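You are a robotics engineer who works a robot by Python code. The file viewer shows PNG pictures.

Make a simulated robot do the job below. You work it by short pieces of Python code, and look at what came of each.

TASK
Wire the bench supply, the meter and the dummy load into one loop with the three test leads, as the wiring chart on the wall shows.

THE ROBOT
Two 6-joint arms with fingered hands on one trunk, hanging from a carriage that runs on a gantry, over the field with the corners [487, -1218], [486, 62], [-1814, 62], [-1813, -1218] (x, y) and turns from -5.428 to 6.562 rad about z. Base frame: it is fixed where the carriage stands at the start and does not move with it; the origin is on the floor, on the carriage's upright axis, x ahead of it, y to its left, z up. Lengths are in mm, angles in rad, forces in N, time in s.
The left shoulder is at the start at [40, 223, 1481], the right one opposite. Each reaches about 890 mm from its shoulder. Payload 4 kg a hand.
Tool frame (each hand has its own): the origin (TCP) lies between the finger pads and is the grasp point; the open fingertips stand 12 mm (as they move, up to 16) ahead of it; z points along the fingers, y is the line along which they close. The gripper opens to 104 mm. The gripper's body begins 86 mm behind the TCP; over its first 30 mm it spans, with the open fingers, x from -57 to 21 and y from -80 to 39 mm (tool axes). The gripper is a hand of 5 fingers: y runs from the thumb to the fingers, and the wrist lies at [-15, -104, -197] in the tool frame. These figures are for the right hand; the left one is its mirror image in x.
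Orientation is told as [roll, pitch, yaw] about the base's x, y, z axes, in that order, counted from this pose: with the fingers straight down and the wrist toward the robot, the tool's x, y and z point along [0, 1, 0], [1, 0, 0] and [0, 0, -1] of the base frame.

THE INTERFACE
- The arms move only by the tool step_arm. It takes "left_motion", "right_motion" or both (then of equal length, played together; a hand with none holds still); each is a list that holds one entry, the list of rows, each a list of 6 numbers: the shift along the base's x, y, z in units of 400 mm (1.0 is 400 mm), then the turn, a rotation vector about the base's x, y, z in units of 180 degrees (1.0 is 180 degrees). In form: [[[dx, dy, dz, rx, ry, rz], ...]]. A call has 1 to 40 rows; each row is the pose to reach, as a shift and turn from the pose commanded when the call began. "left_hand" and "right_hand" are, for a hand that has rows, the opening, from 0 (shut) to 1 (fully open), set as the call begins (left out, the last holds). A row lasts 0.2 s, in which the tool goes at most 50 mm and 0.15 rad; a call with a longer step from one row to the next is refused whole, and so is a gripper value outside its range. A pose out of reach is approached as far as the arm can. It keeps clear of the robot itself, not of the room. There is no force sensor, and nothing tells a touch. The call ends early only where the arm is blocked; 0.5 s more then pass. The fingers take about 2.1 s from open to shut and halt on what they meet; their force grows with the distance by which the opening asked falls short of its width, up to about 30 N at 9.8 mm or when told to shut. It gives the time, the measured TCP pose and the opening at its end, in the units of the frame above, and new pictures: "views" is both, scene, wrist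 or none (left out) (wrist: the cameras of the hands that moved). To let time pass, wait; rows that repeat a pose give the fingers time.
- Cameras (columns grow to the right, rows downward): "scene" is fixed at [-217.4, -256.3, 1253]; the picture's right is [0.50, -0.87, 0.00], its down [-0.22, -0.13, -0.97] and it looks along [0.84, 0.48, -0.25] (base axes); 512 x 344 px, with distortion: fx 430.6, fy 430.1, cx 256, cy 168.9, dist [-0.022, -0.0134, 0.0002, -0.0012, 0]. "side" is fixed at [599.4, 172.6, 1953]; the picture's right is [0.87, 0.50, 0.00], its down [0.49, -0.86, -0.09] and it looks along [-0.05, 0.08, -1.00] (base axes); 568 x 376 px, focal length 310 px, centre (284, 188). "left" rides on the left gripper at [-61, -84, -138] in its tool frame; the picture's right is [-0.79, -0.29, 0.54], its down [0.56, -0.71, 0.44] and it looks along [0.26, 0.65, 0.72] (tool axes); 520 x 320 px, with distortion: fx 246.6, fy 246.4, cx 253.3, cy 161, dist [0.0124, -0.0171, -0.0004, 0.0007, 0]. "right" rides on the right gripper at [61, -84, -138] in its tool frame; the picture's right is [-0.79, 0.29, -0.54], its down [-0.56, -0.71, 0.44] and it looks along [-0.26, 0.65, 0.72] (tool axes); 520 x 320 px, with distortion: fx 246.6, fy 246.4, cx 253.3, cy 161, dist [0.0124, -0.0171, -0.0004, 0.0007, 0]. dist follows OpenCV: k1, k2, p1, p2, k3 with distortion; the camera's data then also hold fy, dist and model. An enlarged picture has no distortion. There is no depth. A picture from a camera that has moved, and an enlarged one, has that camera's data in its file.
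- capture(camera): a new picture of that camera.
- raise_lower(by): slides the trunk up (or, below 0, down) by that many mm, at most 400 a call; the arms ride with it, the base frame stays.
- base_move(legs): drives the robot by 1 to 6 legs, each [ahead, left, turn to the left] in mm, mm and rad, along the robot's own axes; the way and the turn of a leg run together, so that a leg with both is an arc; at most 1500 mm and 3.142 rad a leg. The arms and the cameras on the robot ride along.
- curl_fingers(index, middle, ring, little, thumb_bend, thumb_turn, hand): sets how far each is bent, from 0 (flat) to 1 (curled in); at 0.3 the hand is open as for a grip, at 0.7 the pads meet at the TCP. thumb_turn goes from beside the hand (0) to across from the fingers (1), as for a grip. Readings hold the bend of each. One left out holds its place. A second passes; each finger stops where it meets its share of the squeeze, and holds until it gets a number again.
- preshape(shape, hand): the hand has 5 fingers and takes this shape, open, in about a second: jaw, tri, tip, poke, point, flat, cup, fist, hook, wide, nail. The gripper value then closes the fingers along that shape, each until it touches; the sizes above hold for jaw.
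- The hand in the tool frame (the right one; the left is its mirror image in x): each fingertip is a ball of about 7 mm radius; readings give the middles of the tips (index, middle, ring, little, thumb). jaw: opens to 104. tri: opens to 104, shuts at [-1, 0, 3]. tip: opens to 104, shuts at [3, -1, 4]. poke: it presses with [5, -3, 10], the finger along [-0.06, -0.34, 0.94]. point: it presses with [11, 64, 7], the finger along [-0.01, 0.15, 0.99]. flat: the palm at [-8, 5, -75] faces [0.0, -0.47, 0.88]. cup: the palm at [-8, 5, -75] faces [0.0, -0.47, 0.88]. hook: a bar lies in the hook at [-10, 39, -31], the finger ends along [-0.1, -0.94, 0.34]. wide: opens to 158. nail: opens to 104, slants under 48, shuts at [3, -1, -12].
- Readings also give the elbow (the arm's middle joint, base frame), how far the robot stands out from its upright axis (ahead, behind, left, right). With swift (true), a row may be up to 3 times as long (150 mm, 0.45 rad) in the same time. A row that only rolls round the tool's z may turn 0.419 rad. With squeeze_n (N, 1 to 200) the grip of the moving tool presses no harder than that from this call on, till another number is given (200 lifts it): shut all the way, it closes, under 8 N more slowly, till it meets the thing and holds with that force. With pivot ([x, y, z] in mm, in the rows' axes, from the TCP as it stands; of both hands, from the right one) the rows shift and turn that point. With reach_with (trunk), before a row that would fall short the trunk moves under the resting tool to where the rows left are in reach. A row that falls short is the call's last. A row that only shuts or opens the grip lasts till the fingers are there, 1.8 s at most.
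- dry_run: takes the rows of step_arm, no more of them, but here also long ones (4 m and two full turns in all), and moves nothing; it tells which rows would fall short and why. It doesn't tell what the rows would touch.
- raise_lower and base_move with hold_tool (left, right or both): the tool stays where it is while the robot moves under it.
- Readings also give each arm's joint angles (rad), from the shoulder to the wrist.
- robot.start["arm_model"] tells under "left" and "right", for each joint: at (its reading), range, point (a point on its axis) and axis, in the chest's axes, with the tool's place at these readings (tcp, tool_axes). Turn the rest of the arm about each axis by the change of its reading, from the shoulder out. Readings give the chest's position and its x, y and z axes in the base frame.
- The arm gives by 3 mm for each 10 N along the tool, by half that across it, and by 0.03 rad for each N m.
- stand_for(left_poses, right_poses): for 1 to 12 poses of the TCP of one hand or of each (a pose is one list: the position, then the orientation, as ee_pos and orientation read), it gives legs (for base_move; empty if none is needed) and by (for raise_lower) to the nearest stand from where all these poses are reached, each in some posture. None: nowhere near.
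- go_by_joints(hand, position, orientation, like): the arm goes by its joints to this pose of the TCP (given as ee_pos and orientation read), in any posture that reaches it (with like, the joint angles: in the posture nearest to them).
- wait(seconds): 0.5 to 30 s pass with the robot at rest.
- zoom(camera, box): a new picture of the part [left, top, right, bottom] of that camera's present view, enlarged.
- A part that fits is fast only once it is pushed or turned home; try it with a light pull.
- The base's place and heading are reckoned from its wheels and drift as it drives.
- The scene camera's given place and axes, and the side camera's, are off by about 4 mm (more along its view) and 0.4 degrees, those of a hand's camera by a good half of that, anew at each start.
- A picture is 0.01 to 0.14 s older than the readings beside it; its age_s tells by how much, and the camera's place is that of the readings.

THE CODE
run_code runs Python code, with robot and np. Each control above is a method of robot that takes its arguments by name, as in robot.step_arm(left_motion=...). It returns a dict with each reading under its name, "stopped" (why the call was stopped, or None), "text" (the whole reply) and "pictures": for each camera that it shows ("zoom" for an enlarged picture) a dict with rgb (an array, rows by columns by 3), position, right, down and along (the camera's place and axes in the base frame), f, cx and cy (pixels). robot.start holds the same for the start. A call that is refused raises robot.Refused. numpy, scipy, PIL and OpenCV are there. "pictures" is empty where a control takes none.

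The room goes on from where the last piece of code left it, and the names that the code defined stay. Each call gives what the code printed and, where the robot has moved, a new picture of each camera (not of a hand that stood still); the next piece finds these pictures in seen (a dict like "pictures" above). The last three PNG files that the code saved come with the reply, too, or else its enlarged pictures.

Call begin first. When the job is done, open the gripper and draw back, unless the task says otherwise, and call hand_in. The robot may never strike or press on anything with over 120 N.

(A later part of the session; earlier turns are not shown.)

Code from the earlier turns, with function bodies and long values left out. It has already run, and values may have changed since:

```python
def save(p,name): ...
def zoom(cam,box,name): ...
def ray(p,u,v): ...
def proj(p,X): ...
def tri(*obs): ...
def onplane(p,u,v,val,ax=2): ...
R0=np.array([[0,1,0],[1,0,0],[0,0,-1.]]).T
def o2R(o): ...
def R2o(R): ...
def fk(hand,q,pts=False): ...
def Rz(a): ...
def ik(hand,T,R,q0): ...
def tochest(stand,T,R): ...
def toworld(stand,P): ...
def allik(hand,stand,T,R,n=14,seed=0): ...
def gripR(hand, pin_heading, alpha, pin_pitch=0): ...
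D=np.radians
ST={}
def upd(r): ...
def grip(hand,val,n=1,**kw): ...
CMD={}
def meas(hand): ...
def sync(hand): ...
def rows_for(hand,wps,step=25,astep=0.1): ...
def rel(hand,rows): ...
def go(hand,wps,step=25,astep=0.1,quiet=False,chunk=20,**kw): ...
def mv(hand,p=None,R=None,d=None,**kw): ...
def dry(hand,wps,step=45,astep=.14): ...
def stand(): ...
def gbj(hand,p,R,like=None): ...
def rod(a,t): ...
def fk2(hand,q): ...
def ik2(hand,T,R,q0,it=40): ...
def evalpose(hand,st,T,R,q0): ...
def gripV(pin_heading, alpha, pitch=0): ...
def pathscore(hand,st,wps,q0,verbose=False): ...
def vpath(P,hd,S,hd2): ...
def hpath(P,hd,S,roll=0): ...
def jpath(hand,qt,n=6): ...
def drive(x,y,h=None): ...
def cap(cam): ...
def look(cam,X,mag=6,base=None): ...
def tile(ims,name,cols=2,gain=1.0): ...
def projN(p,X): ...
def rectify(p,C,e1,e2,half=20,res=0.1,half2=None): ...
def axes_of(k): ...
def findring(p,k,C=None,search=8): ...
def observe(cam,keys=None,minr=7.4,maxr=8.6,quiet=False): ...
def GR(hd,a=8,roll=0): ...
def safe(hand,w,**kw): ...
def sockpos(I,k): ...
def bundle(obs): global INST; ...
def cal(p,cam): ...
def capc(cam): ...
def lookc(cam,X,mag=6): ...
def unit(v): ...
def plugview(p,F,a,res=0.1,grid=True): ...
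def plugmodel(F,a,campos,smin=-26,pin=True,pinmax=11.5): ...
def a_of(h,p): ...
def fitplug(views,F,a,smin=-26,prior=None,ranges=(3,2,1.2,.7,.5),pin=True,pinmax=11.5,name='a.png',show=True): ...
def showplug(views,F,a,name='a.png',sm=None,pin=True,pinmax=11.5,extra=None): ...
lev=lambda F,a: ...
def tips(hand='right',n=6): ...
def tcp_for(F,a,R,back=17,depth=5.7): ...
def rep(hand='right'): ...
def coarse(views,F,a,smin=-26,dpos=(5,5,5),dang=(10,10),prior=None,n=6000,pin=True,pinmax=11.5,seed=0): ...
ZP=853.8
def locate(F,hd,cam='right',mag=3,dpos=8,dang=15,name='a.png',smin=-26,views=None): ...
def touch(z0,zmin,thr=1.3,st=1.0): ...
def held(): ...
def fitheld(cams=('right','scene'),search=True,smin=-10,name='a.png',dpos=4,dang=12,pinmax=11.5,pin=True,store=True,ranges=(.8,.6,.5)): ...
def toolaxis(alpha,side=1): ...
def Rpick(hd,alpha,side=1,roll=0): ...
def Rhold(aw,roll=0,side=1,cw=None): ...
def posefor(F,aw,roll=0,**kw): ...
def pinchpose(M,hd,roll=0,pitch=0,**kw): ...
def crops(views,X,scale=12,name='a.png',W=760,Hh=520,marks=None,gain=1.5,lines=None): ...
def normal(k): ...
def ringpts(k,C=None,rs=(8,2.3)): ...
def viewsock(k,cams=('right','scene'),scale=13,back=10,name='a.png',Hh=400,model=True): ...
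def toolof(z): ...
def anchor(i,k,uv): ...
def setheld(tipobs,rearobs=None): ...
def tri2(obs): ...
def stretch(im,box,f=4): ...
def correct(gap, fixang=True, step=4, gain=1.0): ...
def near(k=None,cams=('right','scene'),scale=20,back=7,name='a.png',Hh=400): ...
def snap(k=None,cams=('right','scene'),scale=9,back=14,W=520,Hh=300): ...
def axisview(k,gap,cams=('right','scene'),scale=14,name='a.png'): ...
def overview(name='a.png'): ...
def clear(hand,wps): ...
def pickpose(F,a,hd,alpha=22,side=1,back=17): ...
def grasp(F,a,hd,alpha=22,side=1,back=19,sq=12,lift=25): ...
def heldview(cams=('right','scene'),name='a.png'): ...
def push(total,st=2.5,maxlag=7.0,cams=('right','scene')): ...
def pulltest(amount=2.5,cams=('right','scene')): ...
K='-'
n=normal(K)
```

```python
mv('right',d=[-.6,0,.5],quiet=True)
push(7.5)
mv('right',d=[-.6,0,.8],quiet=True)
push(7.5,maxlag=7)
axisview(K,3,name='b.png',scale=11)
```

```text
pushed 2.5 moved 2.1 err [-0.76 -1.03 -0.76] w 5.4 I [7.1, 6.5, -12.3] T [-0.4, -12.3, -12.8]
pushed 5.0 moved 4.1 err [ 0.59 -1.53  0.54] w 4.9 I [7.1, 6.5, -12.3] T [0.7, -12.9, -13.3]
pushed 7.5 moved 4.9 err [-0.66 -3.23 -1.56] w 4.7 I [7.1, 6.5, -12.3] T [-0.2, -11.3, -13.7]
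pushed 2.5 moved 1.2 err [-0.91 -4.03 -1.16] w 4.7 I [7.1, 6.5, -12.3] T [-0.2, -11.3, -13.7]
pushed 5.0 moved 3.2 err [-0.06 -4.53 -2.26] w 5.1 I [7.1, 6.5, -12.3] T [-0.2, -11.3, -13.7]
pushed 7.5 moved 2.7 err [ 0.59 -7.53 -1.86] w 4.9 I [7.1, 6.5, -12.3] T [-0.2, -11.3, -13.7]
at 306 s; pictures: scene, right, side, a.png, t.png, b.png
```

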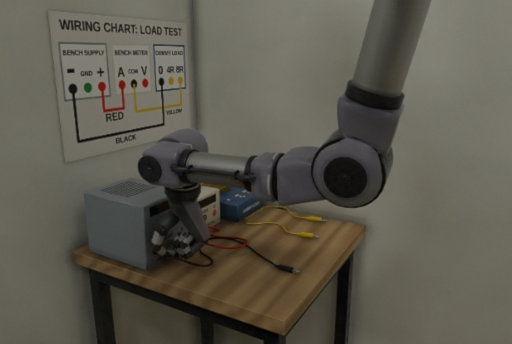

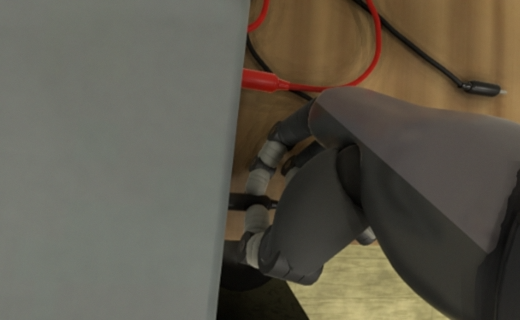

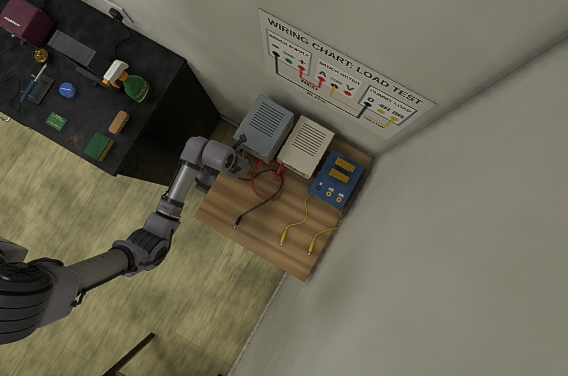

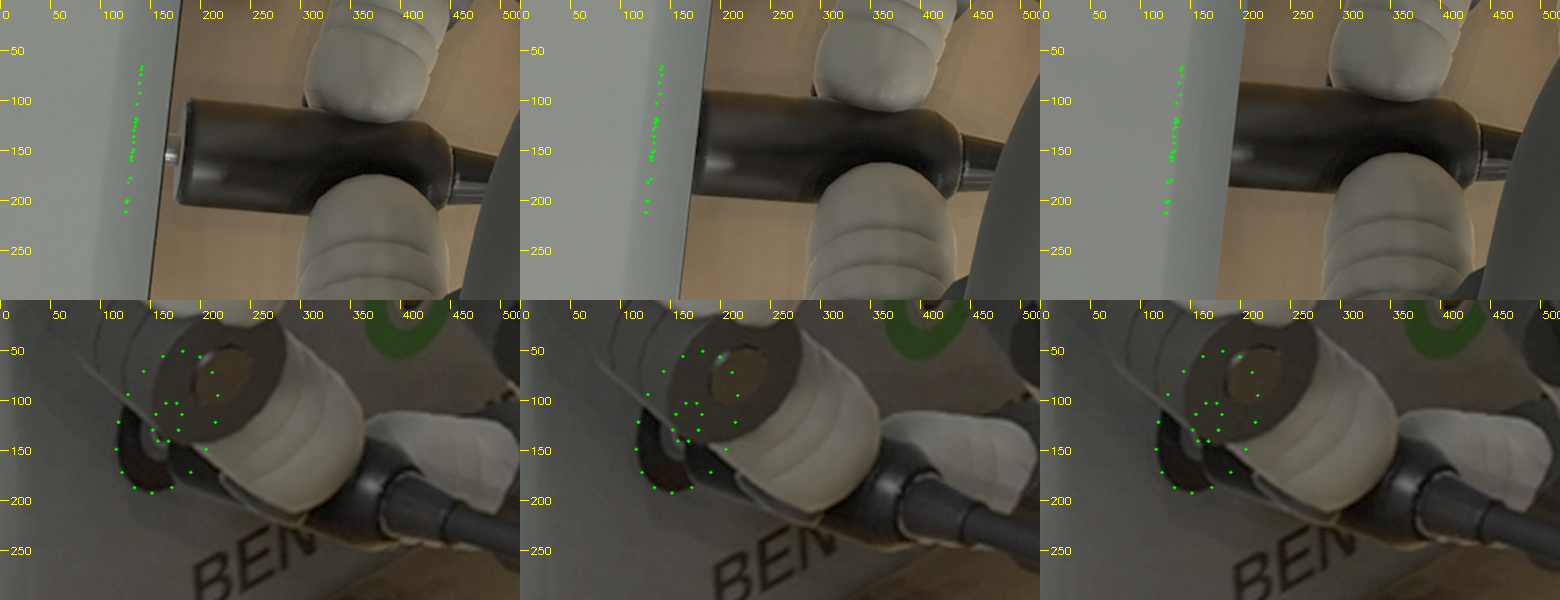

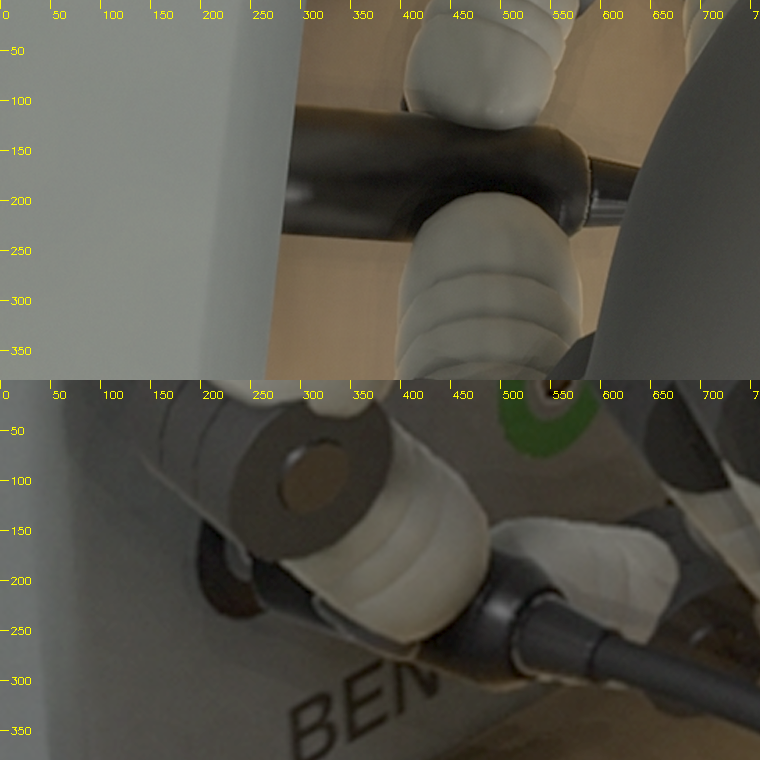

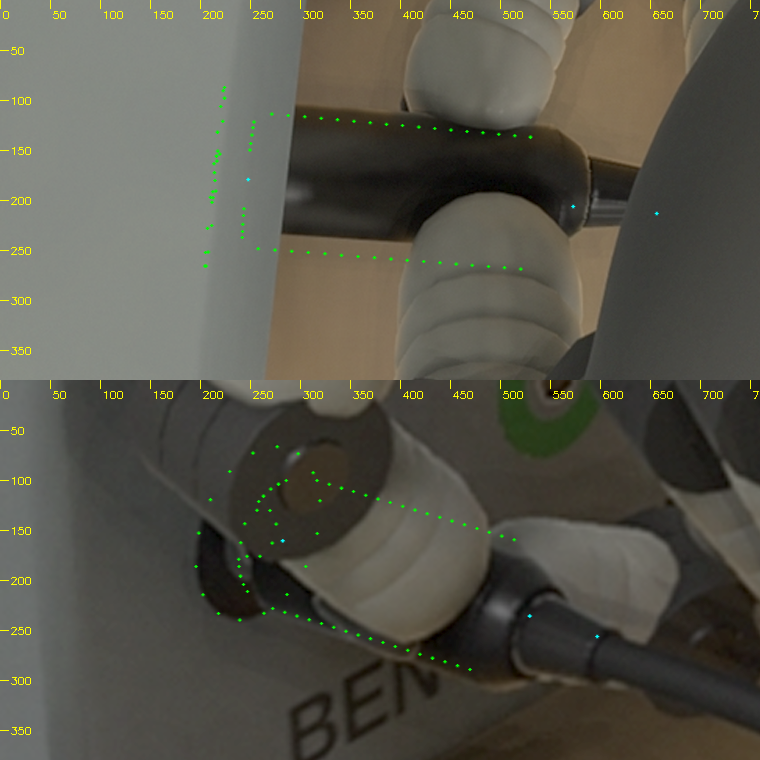

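```python
grip('right',0.0,n=1,squeeze_n=16); upd(robot.wait(seconds=1.5)); rep()
mv('right',d=[-.8,0,1.5],quiet=True); upd(robot.wait(seconds=.5)); rep()
push(4.5,st=1.5,maxlag=8)
axisview(K,0,name='b.png',scale=11)
```

```text
cmd [349.31 285.53 877.46] err [ 0.49 -7.33 -1.86] a [-8. -2. -2.] w 4.8 I [  7.1   6.5 -12.3] M [ -9.5  -2.7 -57.8] T [ -0.2 -11.3 -13.7]
cmd [348.51 285.53 878.96] err [ 0.49 -4.13 -2.66] a [-8. -2. -2.] w 4.4 I [  7.1   6.5 -12.3] M [ -9.5  -2.7 -57.8] T [ -0.2 -11.3 -13.7]
pushed 1.5 moved -0.1 err [-0.84 -5.73 -2.26] w 4.4 I [7.1, 6.5, -12.3] T [-0.2, -11.3, -13.7]
pushed 3.0 moved 1.1 err [-1.08 -6.03 -3.16] w 4.4 I [7.1, 6.5, -12.3] T [-0.2, -11.3, -13.7]
pushed 4.5 moved 1.2 err [-0.91 -7.43 -3.16] w 4.7 I [7.1, 6.5, -12.3] T [-0.2, -11.3, -13.7]
at 312 s; pictures: scene, right, side, a.png, t.png, b.png
```

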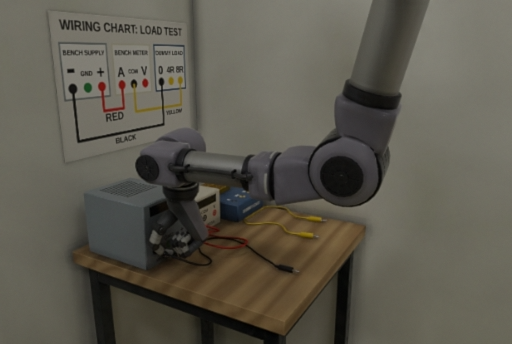

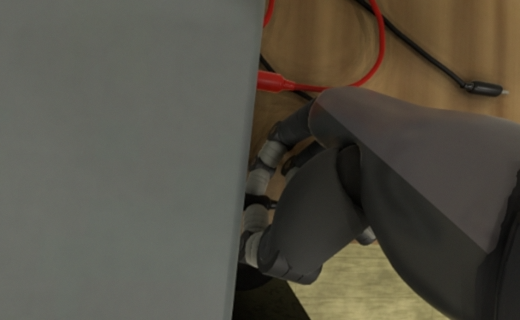

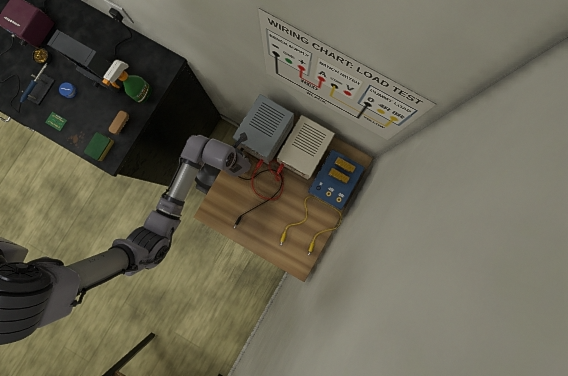

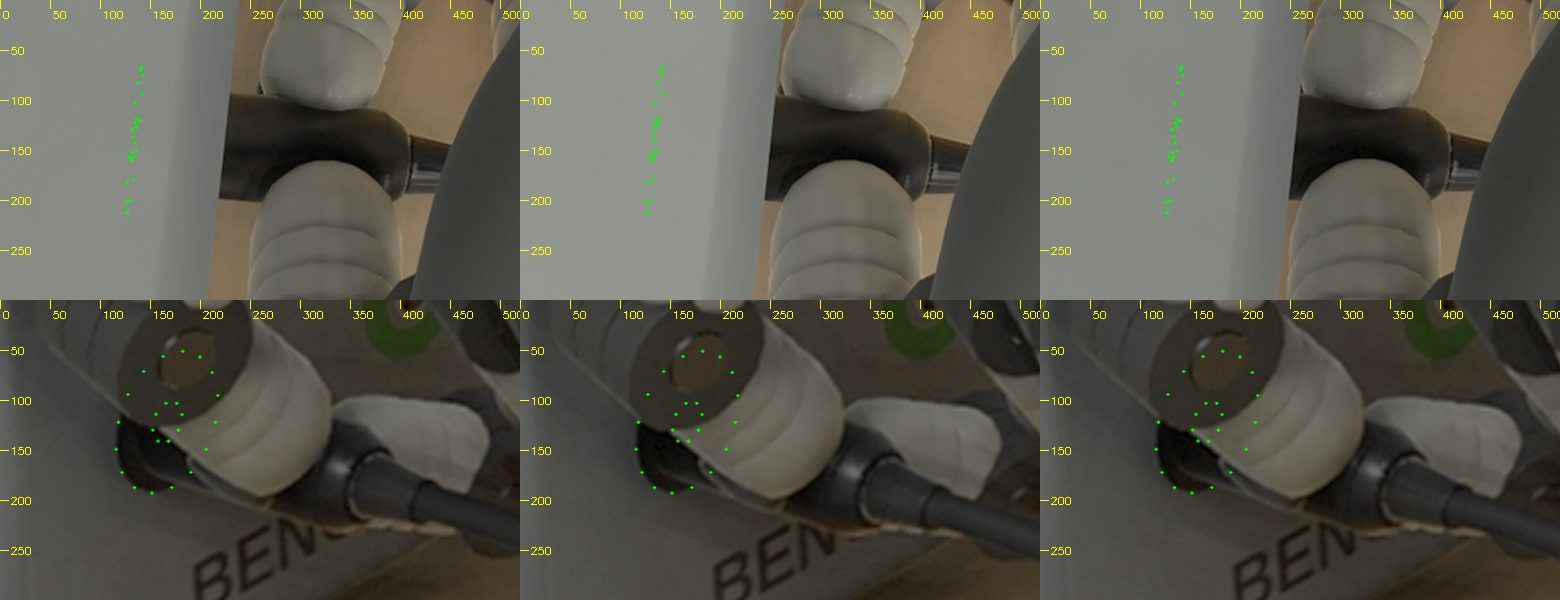

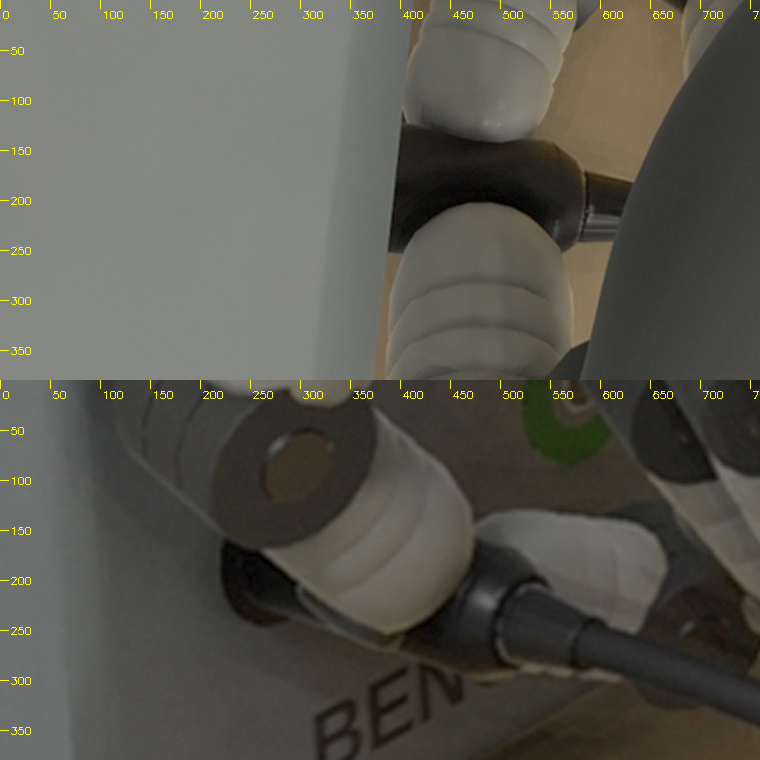

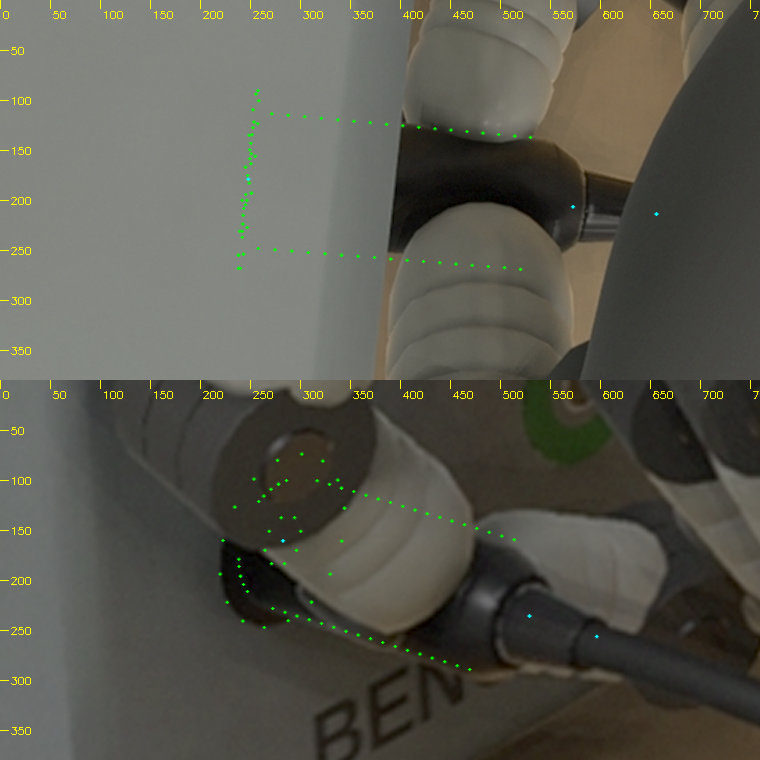

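```python
def pulltest(amount=3,cams=('right','scene')):
    n=normal(K); e=meas('right')[0]-CMD['right'][0]; lat=e-(e@n)*n
    mv('right',d=(e@n)*n+.25*lat,quiet=True,step=2); upd(robot.wait(seconds=.5)); rep(); S_=[snap(cams=cams)]
    mv('right',d=-amount*n,quiet=True,step=1); upd(robot.wait(seconds=.7)); rep(); S_.append(snap(cams=cams))
    mv('right',d=(amount+4)*n,quiet=True,step=1.5); upd(robot.wait(seconds=.5)); rep()
    mv('right',d=-4.5*n,quiet=True,step=1.5); S_.append(snap(cams=cams))
    tile(S_,'c.png',cols=3)
pulltest()
grip('right',0.21); upd(robot.wait(seconds=.5)); rep()
p0=CMD['right'][0]
go('right',[(p0+[3,-6,5],None),(p0+[18,-14,30],None),(p0+[25,-50,75],None)],step=10,quiet=True)
safe('right',[([440,170,965],Rpick(150,15))],step=25)
overview()
axisview('-',0,name='b.png',scale=11)
import os; os.remove('t.png')
```

```text
cmd [348.27 282.59 878.17] err [ 0.73 -0.89 -1.37] a [-4. -0.  2.] w 4.6 I [  7.1   6.5 -12.3] M [ -9.5  -2.7 -57.8] T [  1.1 -12.1 -12.9]
cmd [348.2  279.59 878.17] err [-0.5   1.81 -1.67] a [-1.  1.  1.] w 5.2 I [  6.8   8.1 -12.1] M [ -9.5  -2.7 -57.8] T [  1.1 -13.4 -12.8]
cmd [348.35 286.59 878.17] err [ 0.35 -3.79 -0.97] a [-4. -2. -2.] w 5.2 I [  6.8   8.1 -12.1] M [ -9.5  -2.7 -57.8] T [ -0.1 -11.5 -13. ]
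cmd [348.26 282.09 878.17] err [-1.46  0.11 -1.37] a [-2. -1. -1.] w 23.0 I [  6.8  17.7 -12. ] M [-10.1  -3.6 -46.2] T [  0.  -19.4 -13.4]
right at [439.3 171.9 965.3] err [-0.7  1.9  0.3] aerr [-2. -2. -2.] q [-0.457, 0.457, 0.0, 2.054, -0.086, -1.127, 1.337] w 23.0
at 326 s; pictures: scene, right, side, c.png, a.png, b.png
```

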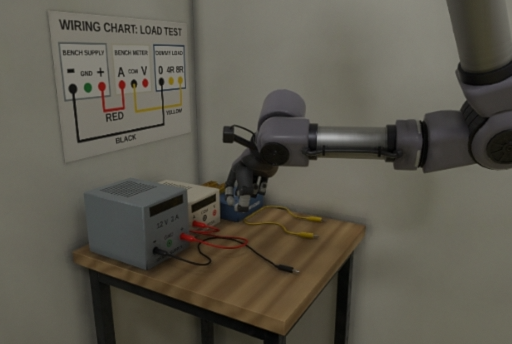

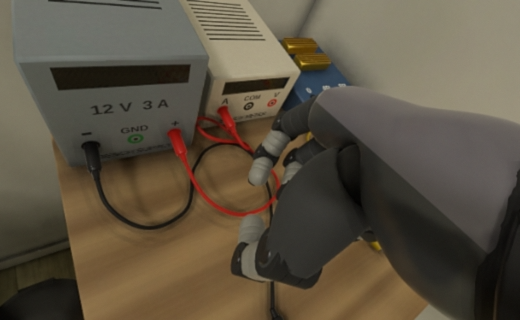

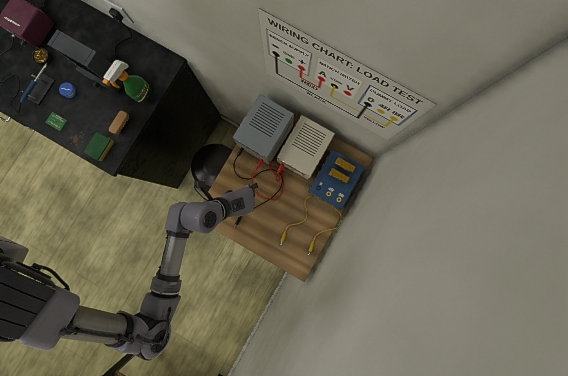

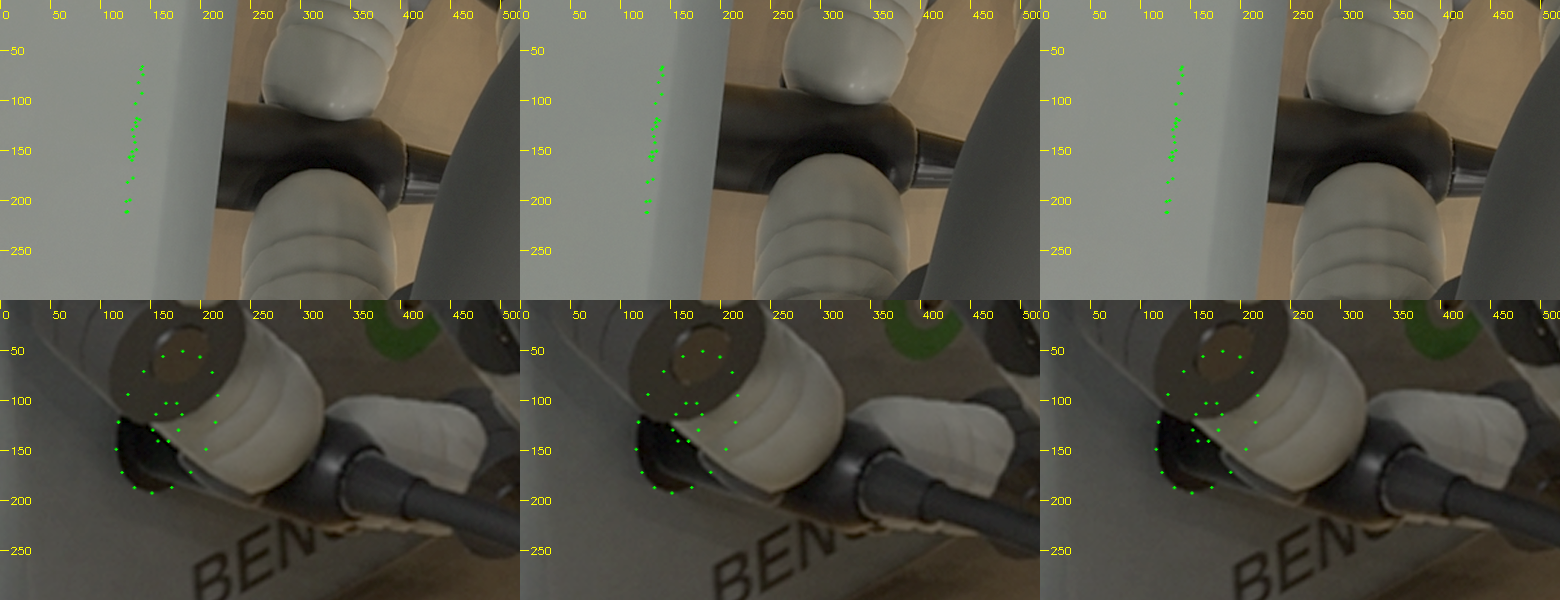

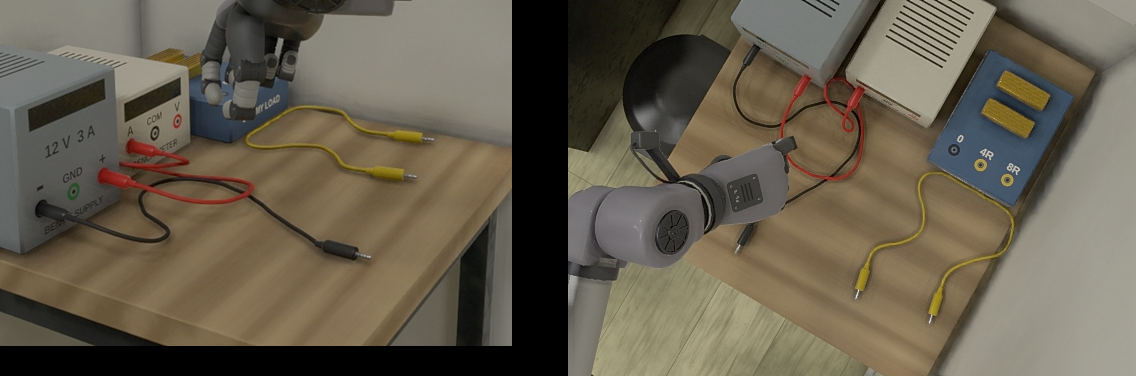

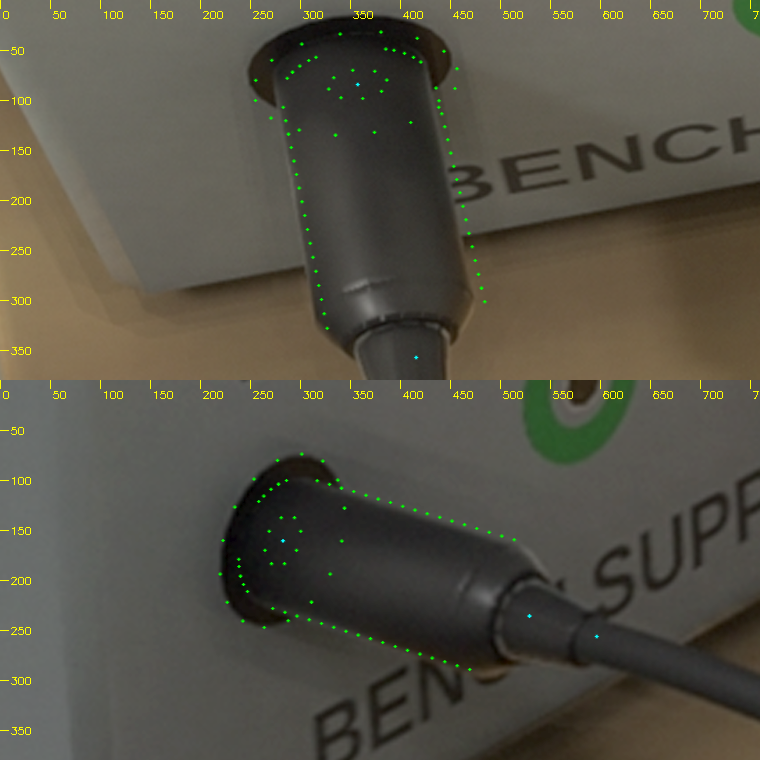

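```python
F,a,hd=locate([638,88,ZP],-77,cam='side',mag=6,name='a.png')
P,Rg=pickpose(F,a,hd,alpha=5,side=-1,back=16)
print(P,np.degrees(R2o(Rg)))
w=[([560,130,940],Rpick(130,10)),(P+[0,0,50],Rg)]
P2,R2=pickpose(np.array([566,97,ZP]),a_of(D(-130),0),-130,alpha=5,side=-1,back=16)
clear('right',w+[(P,Rg)]); clear('right',w+[(P,Rg),(P2,R2)]); print(dry('right',w+[(P,Rg),(P2,R2)]))
```

```text
F [635.86  87.12 853.8 ] head -77.4 pitch 0.0 tip [638.92  73.46 853.8 ] inl 0.88
[634.98  98.   844.76] [-4.8  -2.79 -3.5 ]
wall 179 margin 0.5 q [-0.22  0.51  0.    1.34 -0.16 -1.35  1.83] wrist [ 521.  106. 1037.] hous [464.  87. 993.] elbow [ 456. -181. 1150.] cam [549. 176. 973.]
wall 175 margin 0.16 q [ 0.11  0.42  0.    1.09  0.07 -1.84  2.45] wrist [ 512.  200. 1037.] hous [ 441.  197. 1012.] elbow [ 417.  -84. 1141.] cam [584. 220. 973.]
every row is in reach
at 326 s; pictures: scene, side, a.png
```

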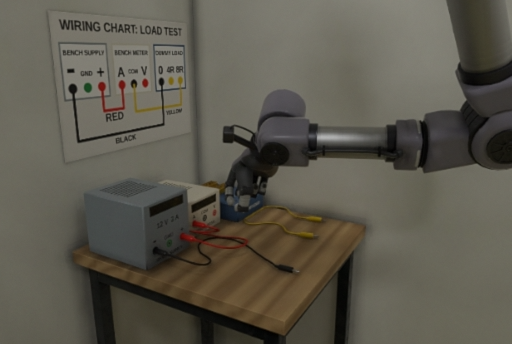

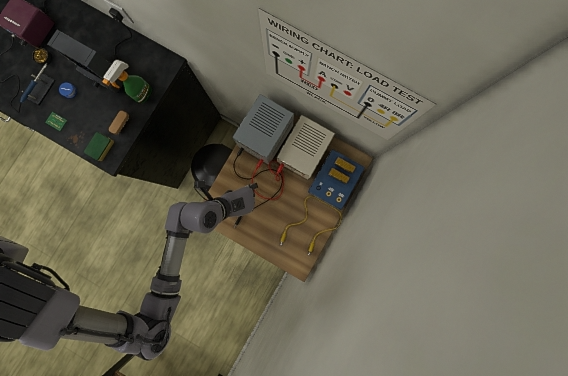

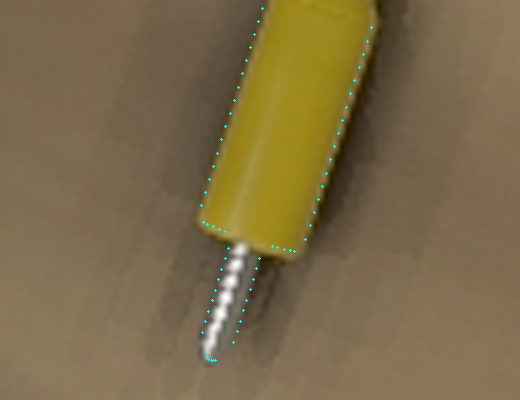

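```python
safe('right',[([560,110,940],Rpick(130,10)),(P+[0,-50,50],Rg)],step=25)
F,a,hd=locate(F,hd,name='a.png',dpos=5,dang=5)
P,Rg=pickpose(F,a,hd,alpha=5,side=-1,back=16)
safe('right',[(P+[0,0,40],Rg),(P+[0,0,16],Rg)],step=12)
tile([lookc('right',F-15*a,3),lookc('scene',F-15*a,6)],'b.png',gain=1.3)
```

```text
right at [633.7  47.3 893.4] err [-1.28 -0.7  -1.36] aerr [-0. -1. -3.] q [-0.487, 0.66, 0.0, 1.669, -0.023, -1.468, 1.962] w 23.0
F [635.9   85.84 853.8 ] head -77.2 pitch 0.0 tip [638.99  72.18 853.8 ] inl 0.76
right at [633.7  97.3 860.9] err [-1.3   0.59  0.14] aerr [ 1. -2. -3.] q [-0.248, 0.532, 0.0, 1.408, -0.138, -1.395, 1.834] w 23.0
at 331 s; pictures: scene, right, side, a.png, b.png
```

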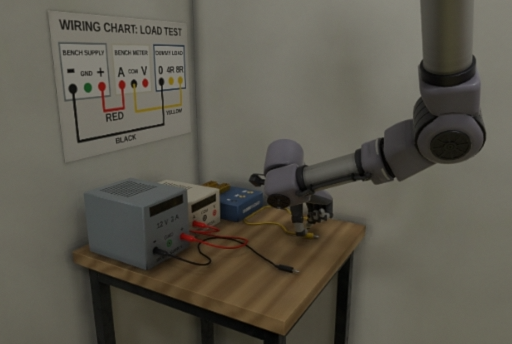

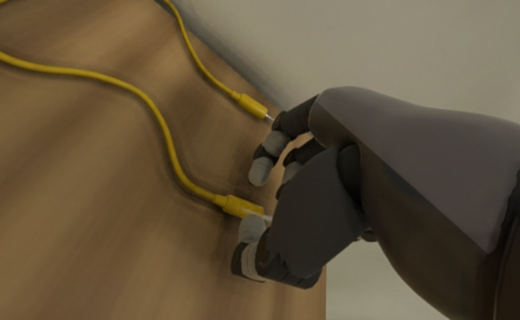

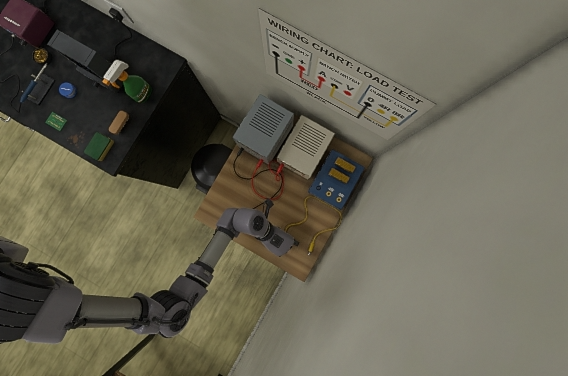

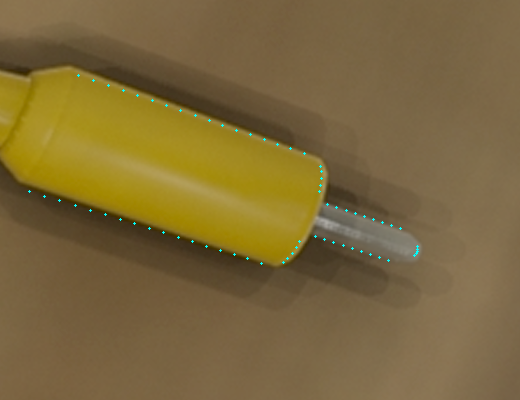

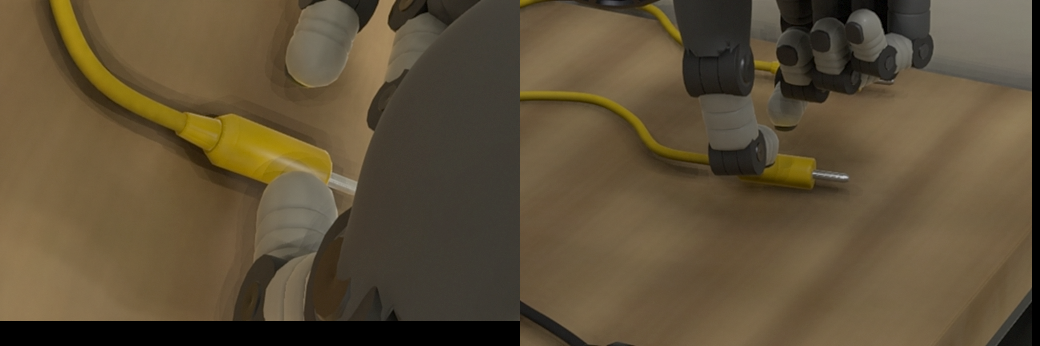

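```python
grasp(F,a,hd,alpha=5,side=-1,back=16,sq=8,lift=15)
F2=np.array([562,100,ZP]); hd2=-124
P2,R2=pickpose(F2,a_of(D(hd2),0),hd2,alpha=5,side=-1,back=16)
clear('right',[(P2+[0,0,15],R2)])
safe('right',[(P2+[0,0,15],R2)],step=10,astep=.07)
mv('right',P2+[0,0,1.5],step=5,quiet=True); rep()
grip('right',0.24); upd(robot.wait(seconds=.7))
mv('right',d=[0,0,45],step=10,quiet=True)
safe('right',[([560,140,935],Rpick(150,15))],step=25)
overview()
F,a,hd=locate(F2,hd2,name='b.png',dpos=14,dang=25)
```

```text
cmd [635.    96.71 847.76] err [-1.    0.39 -1.86] a [-0. -4. -1.] w 23.0 I [  6.8  17.7 -12. ] M [-10.1  -3.6 -46.2] T [  0.  -19.4 -13.4]
cmd [635.    96.71 846.76] err [-0.4   1.19 -0.36] a [-0. -4. -1.] w 23.0 I [  6.8  17.7 -12. ] M [-10.1  -3.6 -46.2] T [  0.  -19.4 -13.4]
cmd [635.    96.71 845.76] err [-0.3   0.99  0.24] a [ 2. -0.  1.] w 23.1 I [  6.8  17.7 -12. ] M [-10.1  -3.6 -46.2] T [  0.  -19.4 -13.4]
cmd [635.    96.71 844.76] err [-1.6   0.69  0.24] a [ 1. -0. -1.] w 23.4 I [  8.   17.3 -12.1] M [-10.1  -3.6 -46.2] T [  0.6 -18.9 -14.1]
cmd [635.    96.71 843.76] err [-1.3   0.69  1.14] a [ 3. -0. -2.] w 23.5 I [  6.5  16.5 -12.2] M [-10.1  -3.6 -46.2] T [  0.6 -18.9 -14.1]
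cmd [635.    96.71 842.76] err [-1.2   0.59  2.14] a [ 3. -0. -2.] w 23.5 I [  6.5  16.5 -12.2] M [-10.1  -3.6 -46.2] T [  0.6 -18.9 -14.1]
cmd [635.    96.71 842.76] err [-0.2   1.29  1.94] a [ 4. -3.  0.] w 7.7 I [  6.6   6.7 -12.6] M [ -9.7  -0.9 -56.6] T [ -0.8 -13.6 -14.1]
cmd [635.    96.71 842.76] err [0.8  0.69 1.24] a [ 1. -2.  1.] w 7.8 I [  7.1   6.2 -12.6] M [-10.8  -1.2 -58.9] T [  0.  -12.7 -13.3]
cmd [635.    96.71 857.76] err [-1.3  -1.11 -0.06] a [-0. -1. -3.] w 6.4 I [  7.2   7.6 -12.3] M [-10.8  -1.2 -58.9] T [  0.  -12.7 -13.3]
wall 192 margin 0.13 q [ 0.07  0.41  0.    1.2   0.02 -1.87  2.38] wrist [ 497.  197. 1052.] hous [ 428.  191. 1024.] elbow [ 417.  -98. 1138.] cam [567. 224. 988.]
right at [570.  107.8 860.5] err [ 0.69 -0.3   0.73] aerr [-2.  0.  1.] q [0.066, 0.414, 0.0, 1.199, 0.021, -1.871, 2.375] w 6.4
cmd [569.31 108.1  846.27] err [-1.41  0.6  -0.27] a [-3.  2.  6.] w 6.4 I [  7.2   7.6 -12.3] M [-10.8  -1.2 -58.9] T [  0.  -12.7 -13.3]
right at [560.1 139.6 934.9] err [ 0.1 -0.4 -0.1] aerr [-2. -0. -3.] q [-0.726, 0.899, 0.0, 1.829, 0.012, -0.698, 1.754] w 25.0
F [564.29  99.85 853.8 ] head -120.7 pitch 0.0 tip [557.16  87.81 853.8 ] inl 0.69
at 354 s; pictures: scene, right, side, a.png, b.png
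```

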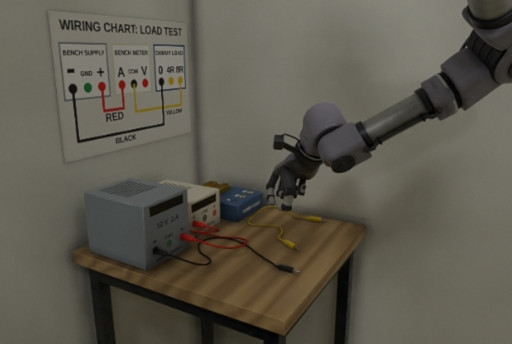

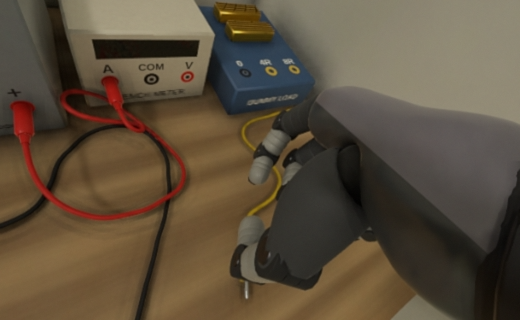

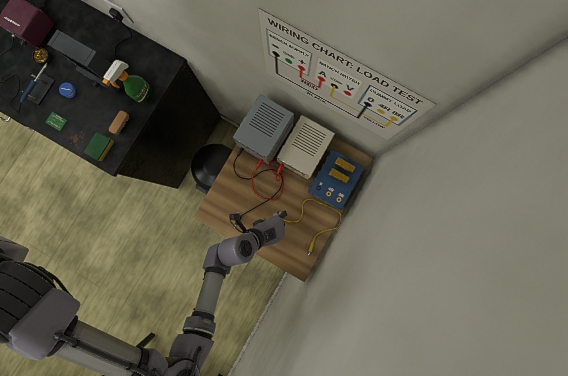

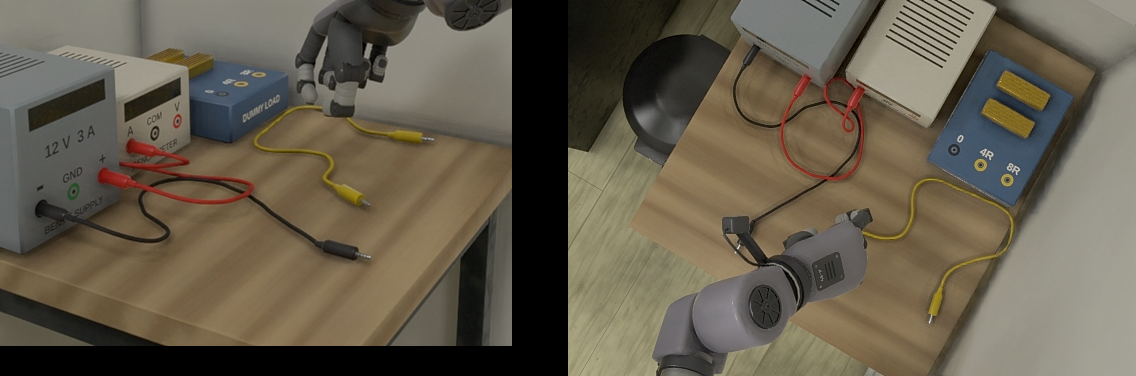

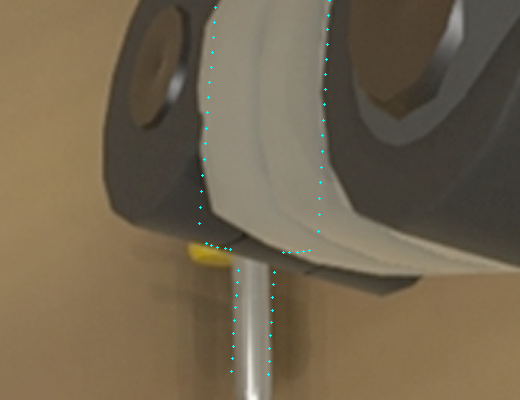

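```python
Fy1=np.array([564,100,ZP]); 
F,a,hd=locate([739,108,ZP],-80,cam='side',mag=6,name='a.png')
st=stand(); Rh=Rz(st[2]-np.pi/2)@R0
w=[([680,120,900],Rh)]; clear('right',w); safe('right',w,step=25)
def extent():
    st=stand(); rdir=a_of(st[2]-np.pi/2,0); return round(ST['stands out'][3]-(CMD['right'][0]-np.array([st[0],st[1],0]))@rdir,1)
grip('right',0.2); upd(robot.wait(seconds=.5)); print('nail',extent(),ST['right_gripper_width'])
for sh in ['tip','tri']:
    upd(robot.preshape(shape=sh,hand='right')); print(sh,'open',extent())
    grip('right',0.2); upd(robot.wait(seconds=.5)); print(sh,extent(),ST['right_gripper_width'],ST['right_fingertips'])
F,a,hd=locate(F,hd,name='b.png',dpos=4,dang=4)
```

```text
F [737.74 107.97 853.8 ] head -77.2 pitch -0.0 tip [740.86  94.32 853.8 ] inl 0.87
wall 131 margin 0.48 q [-0.38  0.76  0.    1.51  0.08 -1.21  1.8 ] wrist [ 578.   93. 1097.] hous [ 522.   69. 1053.] elbow [ 528. -200. 1207.] cam [ 590.  171. 1038.]
right at [680.3 119.2 899.6] err [ 0.3 -0.8 -0.4] aerr [ 2.  0. -5.] q [-0.374, 0.754, 0.0, 1.504, 0.077, -1.211, 1.801] w 25.0
nail 57.2 19.9
tip open 66.2
tip 43.2 21.4 [[8.0, 16.5, 4.3], [-9.8, -3.9, -46.8], [-26.1, -6.0, -54.0], [-41.9, -10.2, -62.5], [0.4, -18.0, 3.4]]
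tri open 73.2
tri 55.2 20.4 [[7.0, 16.7, 4.4], [-9.5, 17.1, 4.1], [-26.1, -6.3, -56.5], [-41.9, -10.2, -62.5], [-0.3, -18.5, 2.8]]
F [742.18 107.72 853.8 ] head -72.2 pitch 0.0 tip [746.46  94.39 853.8 ] inl 0.84
at 364 s; pictures: scene, right, side, a.png, b.png
```

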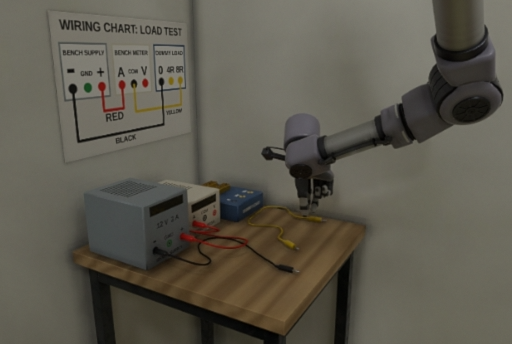

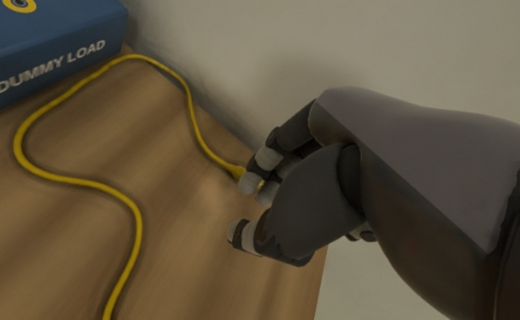

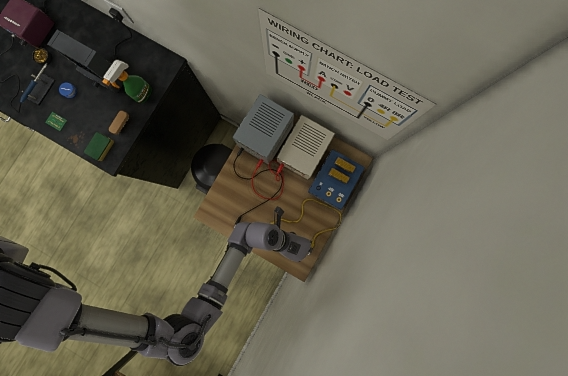

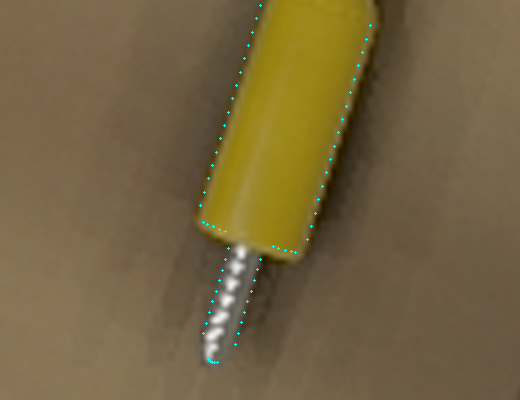

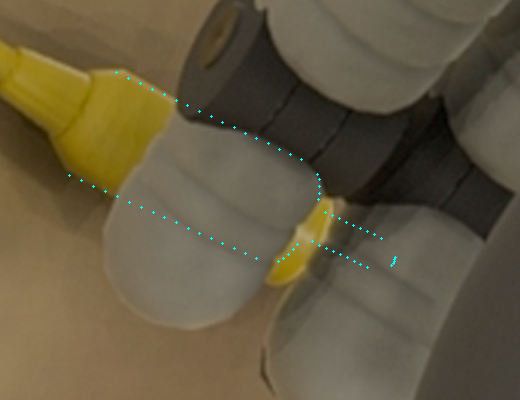

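```python
F=np.array([737.7,108,ZP]); hd=-77.2; a=a_of(D(hd),0)
upd(robot.preshape(shape='tip',hand='right')); grip('right',0.21); upd(robot.wait(seconds=.5))
MTT=np.array([3.6,-0.7,3.5]); Rg=Rpick(hd,0,-1)
P=F-16*a+[0,0,3.8]-Rg@MTT; print(P,np.degrees(R2o(Rg)))
w=[(P+[-25,0,30],Rg),(P+[0,0,22],Rg),(P+[0,0,8],Rg)]; clear('right',w); safe('right',w,step=10); rep()
tile([lookc('right',F-15*a,3),lookc('scene',F-15*a,6),lookc('side',F-15*a,6)],'a.png',gain=1.3)
```

```text
[734.55 119.97 861.12] [-0.   -1.4  -3.51]
wall 83 margin 0.67 q [-0.18  0.71  0.    1.17  0.05 -1.13  1.8 ] wrist [ 625.  112. 1064.] hous [ 566.   98. 1018.] elbow [ 509. -157. 1187.] cam [ 651.  186. 1005.]
right at [733.5 120.6 868.6] err [-1.05  0.63 -0.52] aerr [-1.  6.  2.] q [-0.183, 0.705, 0.0, 1.171, 0.056, -1.134, 1.799] w 23.8
cmd [734.55 119.97 869.12] err [-1.05  0.63 -0.52] a [-1.  6.  2.] w 23.8 I [ 6.4 18.6  3.9] M [-10.4  -4.3 -47.3] T [  0.4 -18.8   2.8]
at 370 s; pictures: scene, right, side, a.png
```

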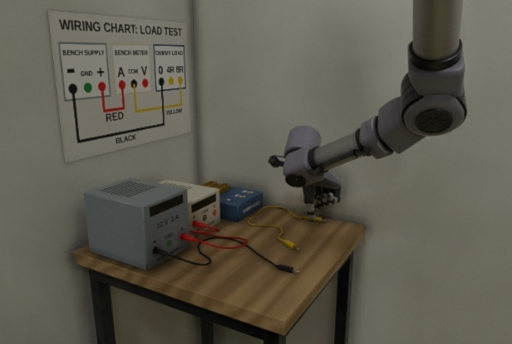

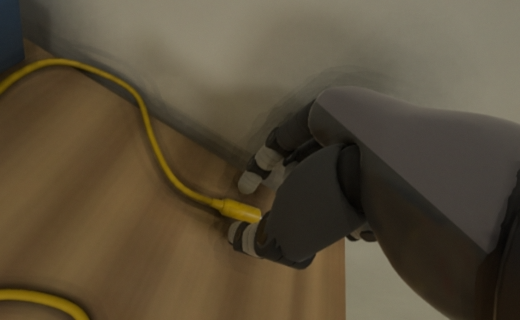

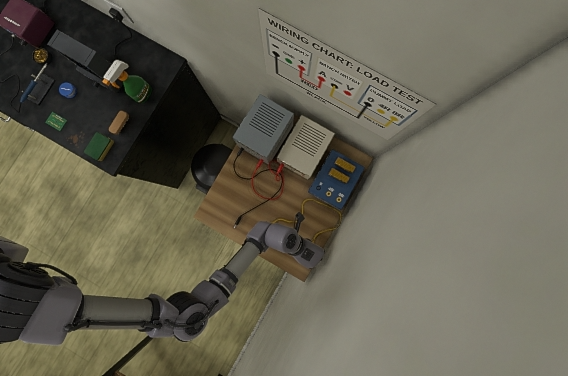

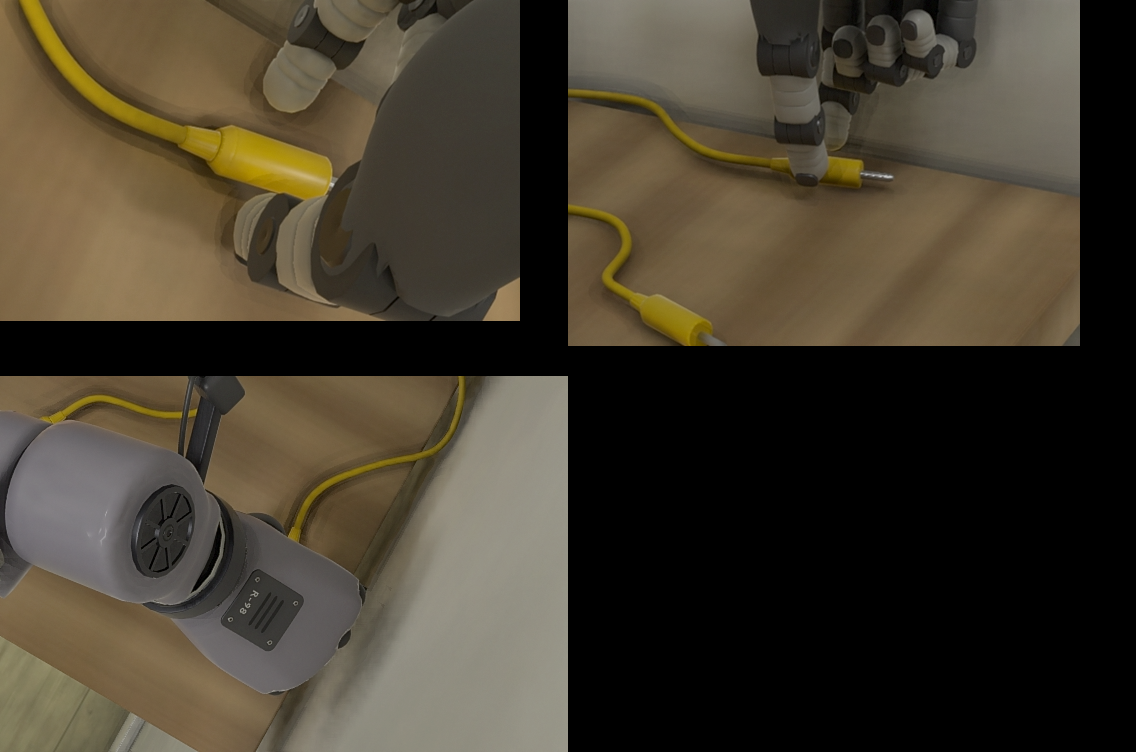

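```python
touch(P[2]+3,P[2]-4,thr=1.6)
grip('right',0.0,n=1,squeeze_n=5); upd(robot.wait(seconds=1.5)); rep()
i1=[lookc('right',F-15*a,3)]
mv('right',d=[0,0,6],step=3,quiet=True); rep()
F2=np.array([668,92,ZP]); hd2=-88; R2=Rpick(hd2,0,-1); P2=F2-16*a_of(D(hd2),0)+[0,0,3.8]-R2@MTT
safe('right',[(P2+[0,0,5],R2)],step=8); rep()
i1.append(lookc('right',F2+[0,15,0],3))
mv('right',d=[0,0,-3],quiet=True)
grip('right',0.22); upd(robot.wait(seconds=.7))
mv('right',d=[0,0,45],step=10,quiet=True)
safe('right',[([570,170,945],Rpick(160,15))],step=25)
upd(robot.preshape(shape='nail',hand='right')); grip('right',0.23)
tile(i1,'b.png',gain=1.3); overview()
```

```text
cmd [734.55 119.97 864.12] err [-0.05 -1.37 -0.32] a [-1.  6.  2.] w 23.8 I [ 6.4 18.6  3.9] M [-10.4  -4.3 -47.3] T [  0.4 -18.8   2.8]
cmd [734.55 119.97 863.12] err [-0.55 -0.77 -1.02] a [-1.  4.  2.] w 23.8 I [ 6.4 18.6  3.9] M [-10.4  -4.3 -47.3] T [  0.4 -18.8   2.8]
cmd [734.55 119.97 862.12] err [-0.95 -0.37  0.18] a [1. 6. 2.] w 23.8 I [ 6.4 18.6  3.9] M [-10.4  -4.3 -47.3] T [ -0.5 -18.4   2.9]
cmd [734.55 119.97 861.12] err [1.25 0.13 2.98] a [1. 6. 2.] w 22.3 I [ 6.4 18.6  3.9] M [-10.4  -4.3 -47.3] T [  0.2 -19.2   2.9]
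cmd [734.55 119.97 861.12] err [-0.25  0.23  1.48] a [1. 6. 2.] w 5.8 I [6.4 8.9 4.6] M [ -9.9  -3.3 -57.3] T [ -1.2 -11.4   3.8]
cmd [734.55 119.97 867.12] err [-0.35  0.33  0.38] a [1. 6. 2.] w 5.6 I [ 5.8 10.   3.7] M [ -9.9  -3.3 -57.3] T [ -1.2 -11.4   3.8]
right at [667.3 105.  867. ] err [0.15 0.65 0.88] aerr [-0. -2. -3.] q [-0.208, 0.602, 0.0, 1.339, -0.019, -1.396, 1.991] w 7.1
cmd [667.15 104.35 866.12] err [0.15 0.65 0.88] a [-0. -2. -3.] w 7.1 I [5.4 8.7 3.9] M [ -9.9  -3.3 -57.3] T [ -0.1 -11.2   2.5]
right at [568.3 170.  945.1] err [-1.7  0.   0.1] aerr [-5.  0. -3.] q [-0.672, 0.979, 0.0, 1.777, 0.197, -0.585, 1.524] w 21.2
at 389 s; pictures: scene, right, side, b.png, a.png
```

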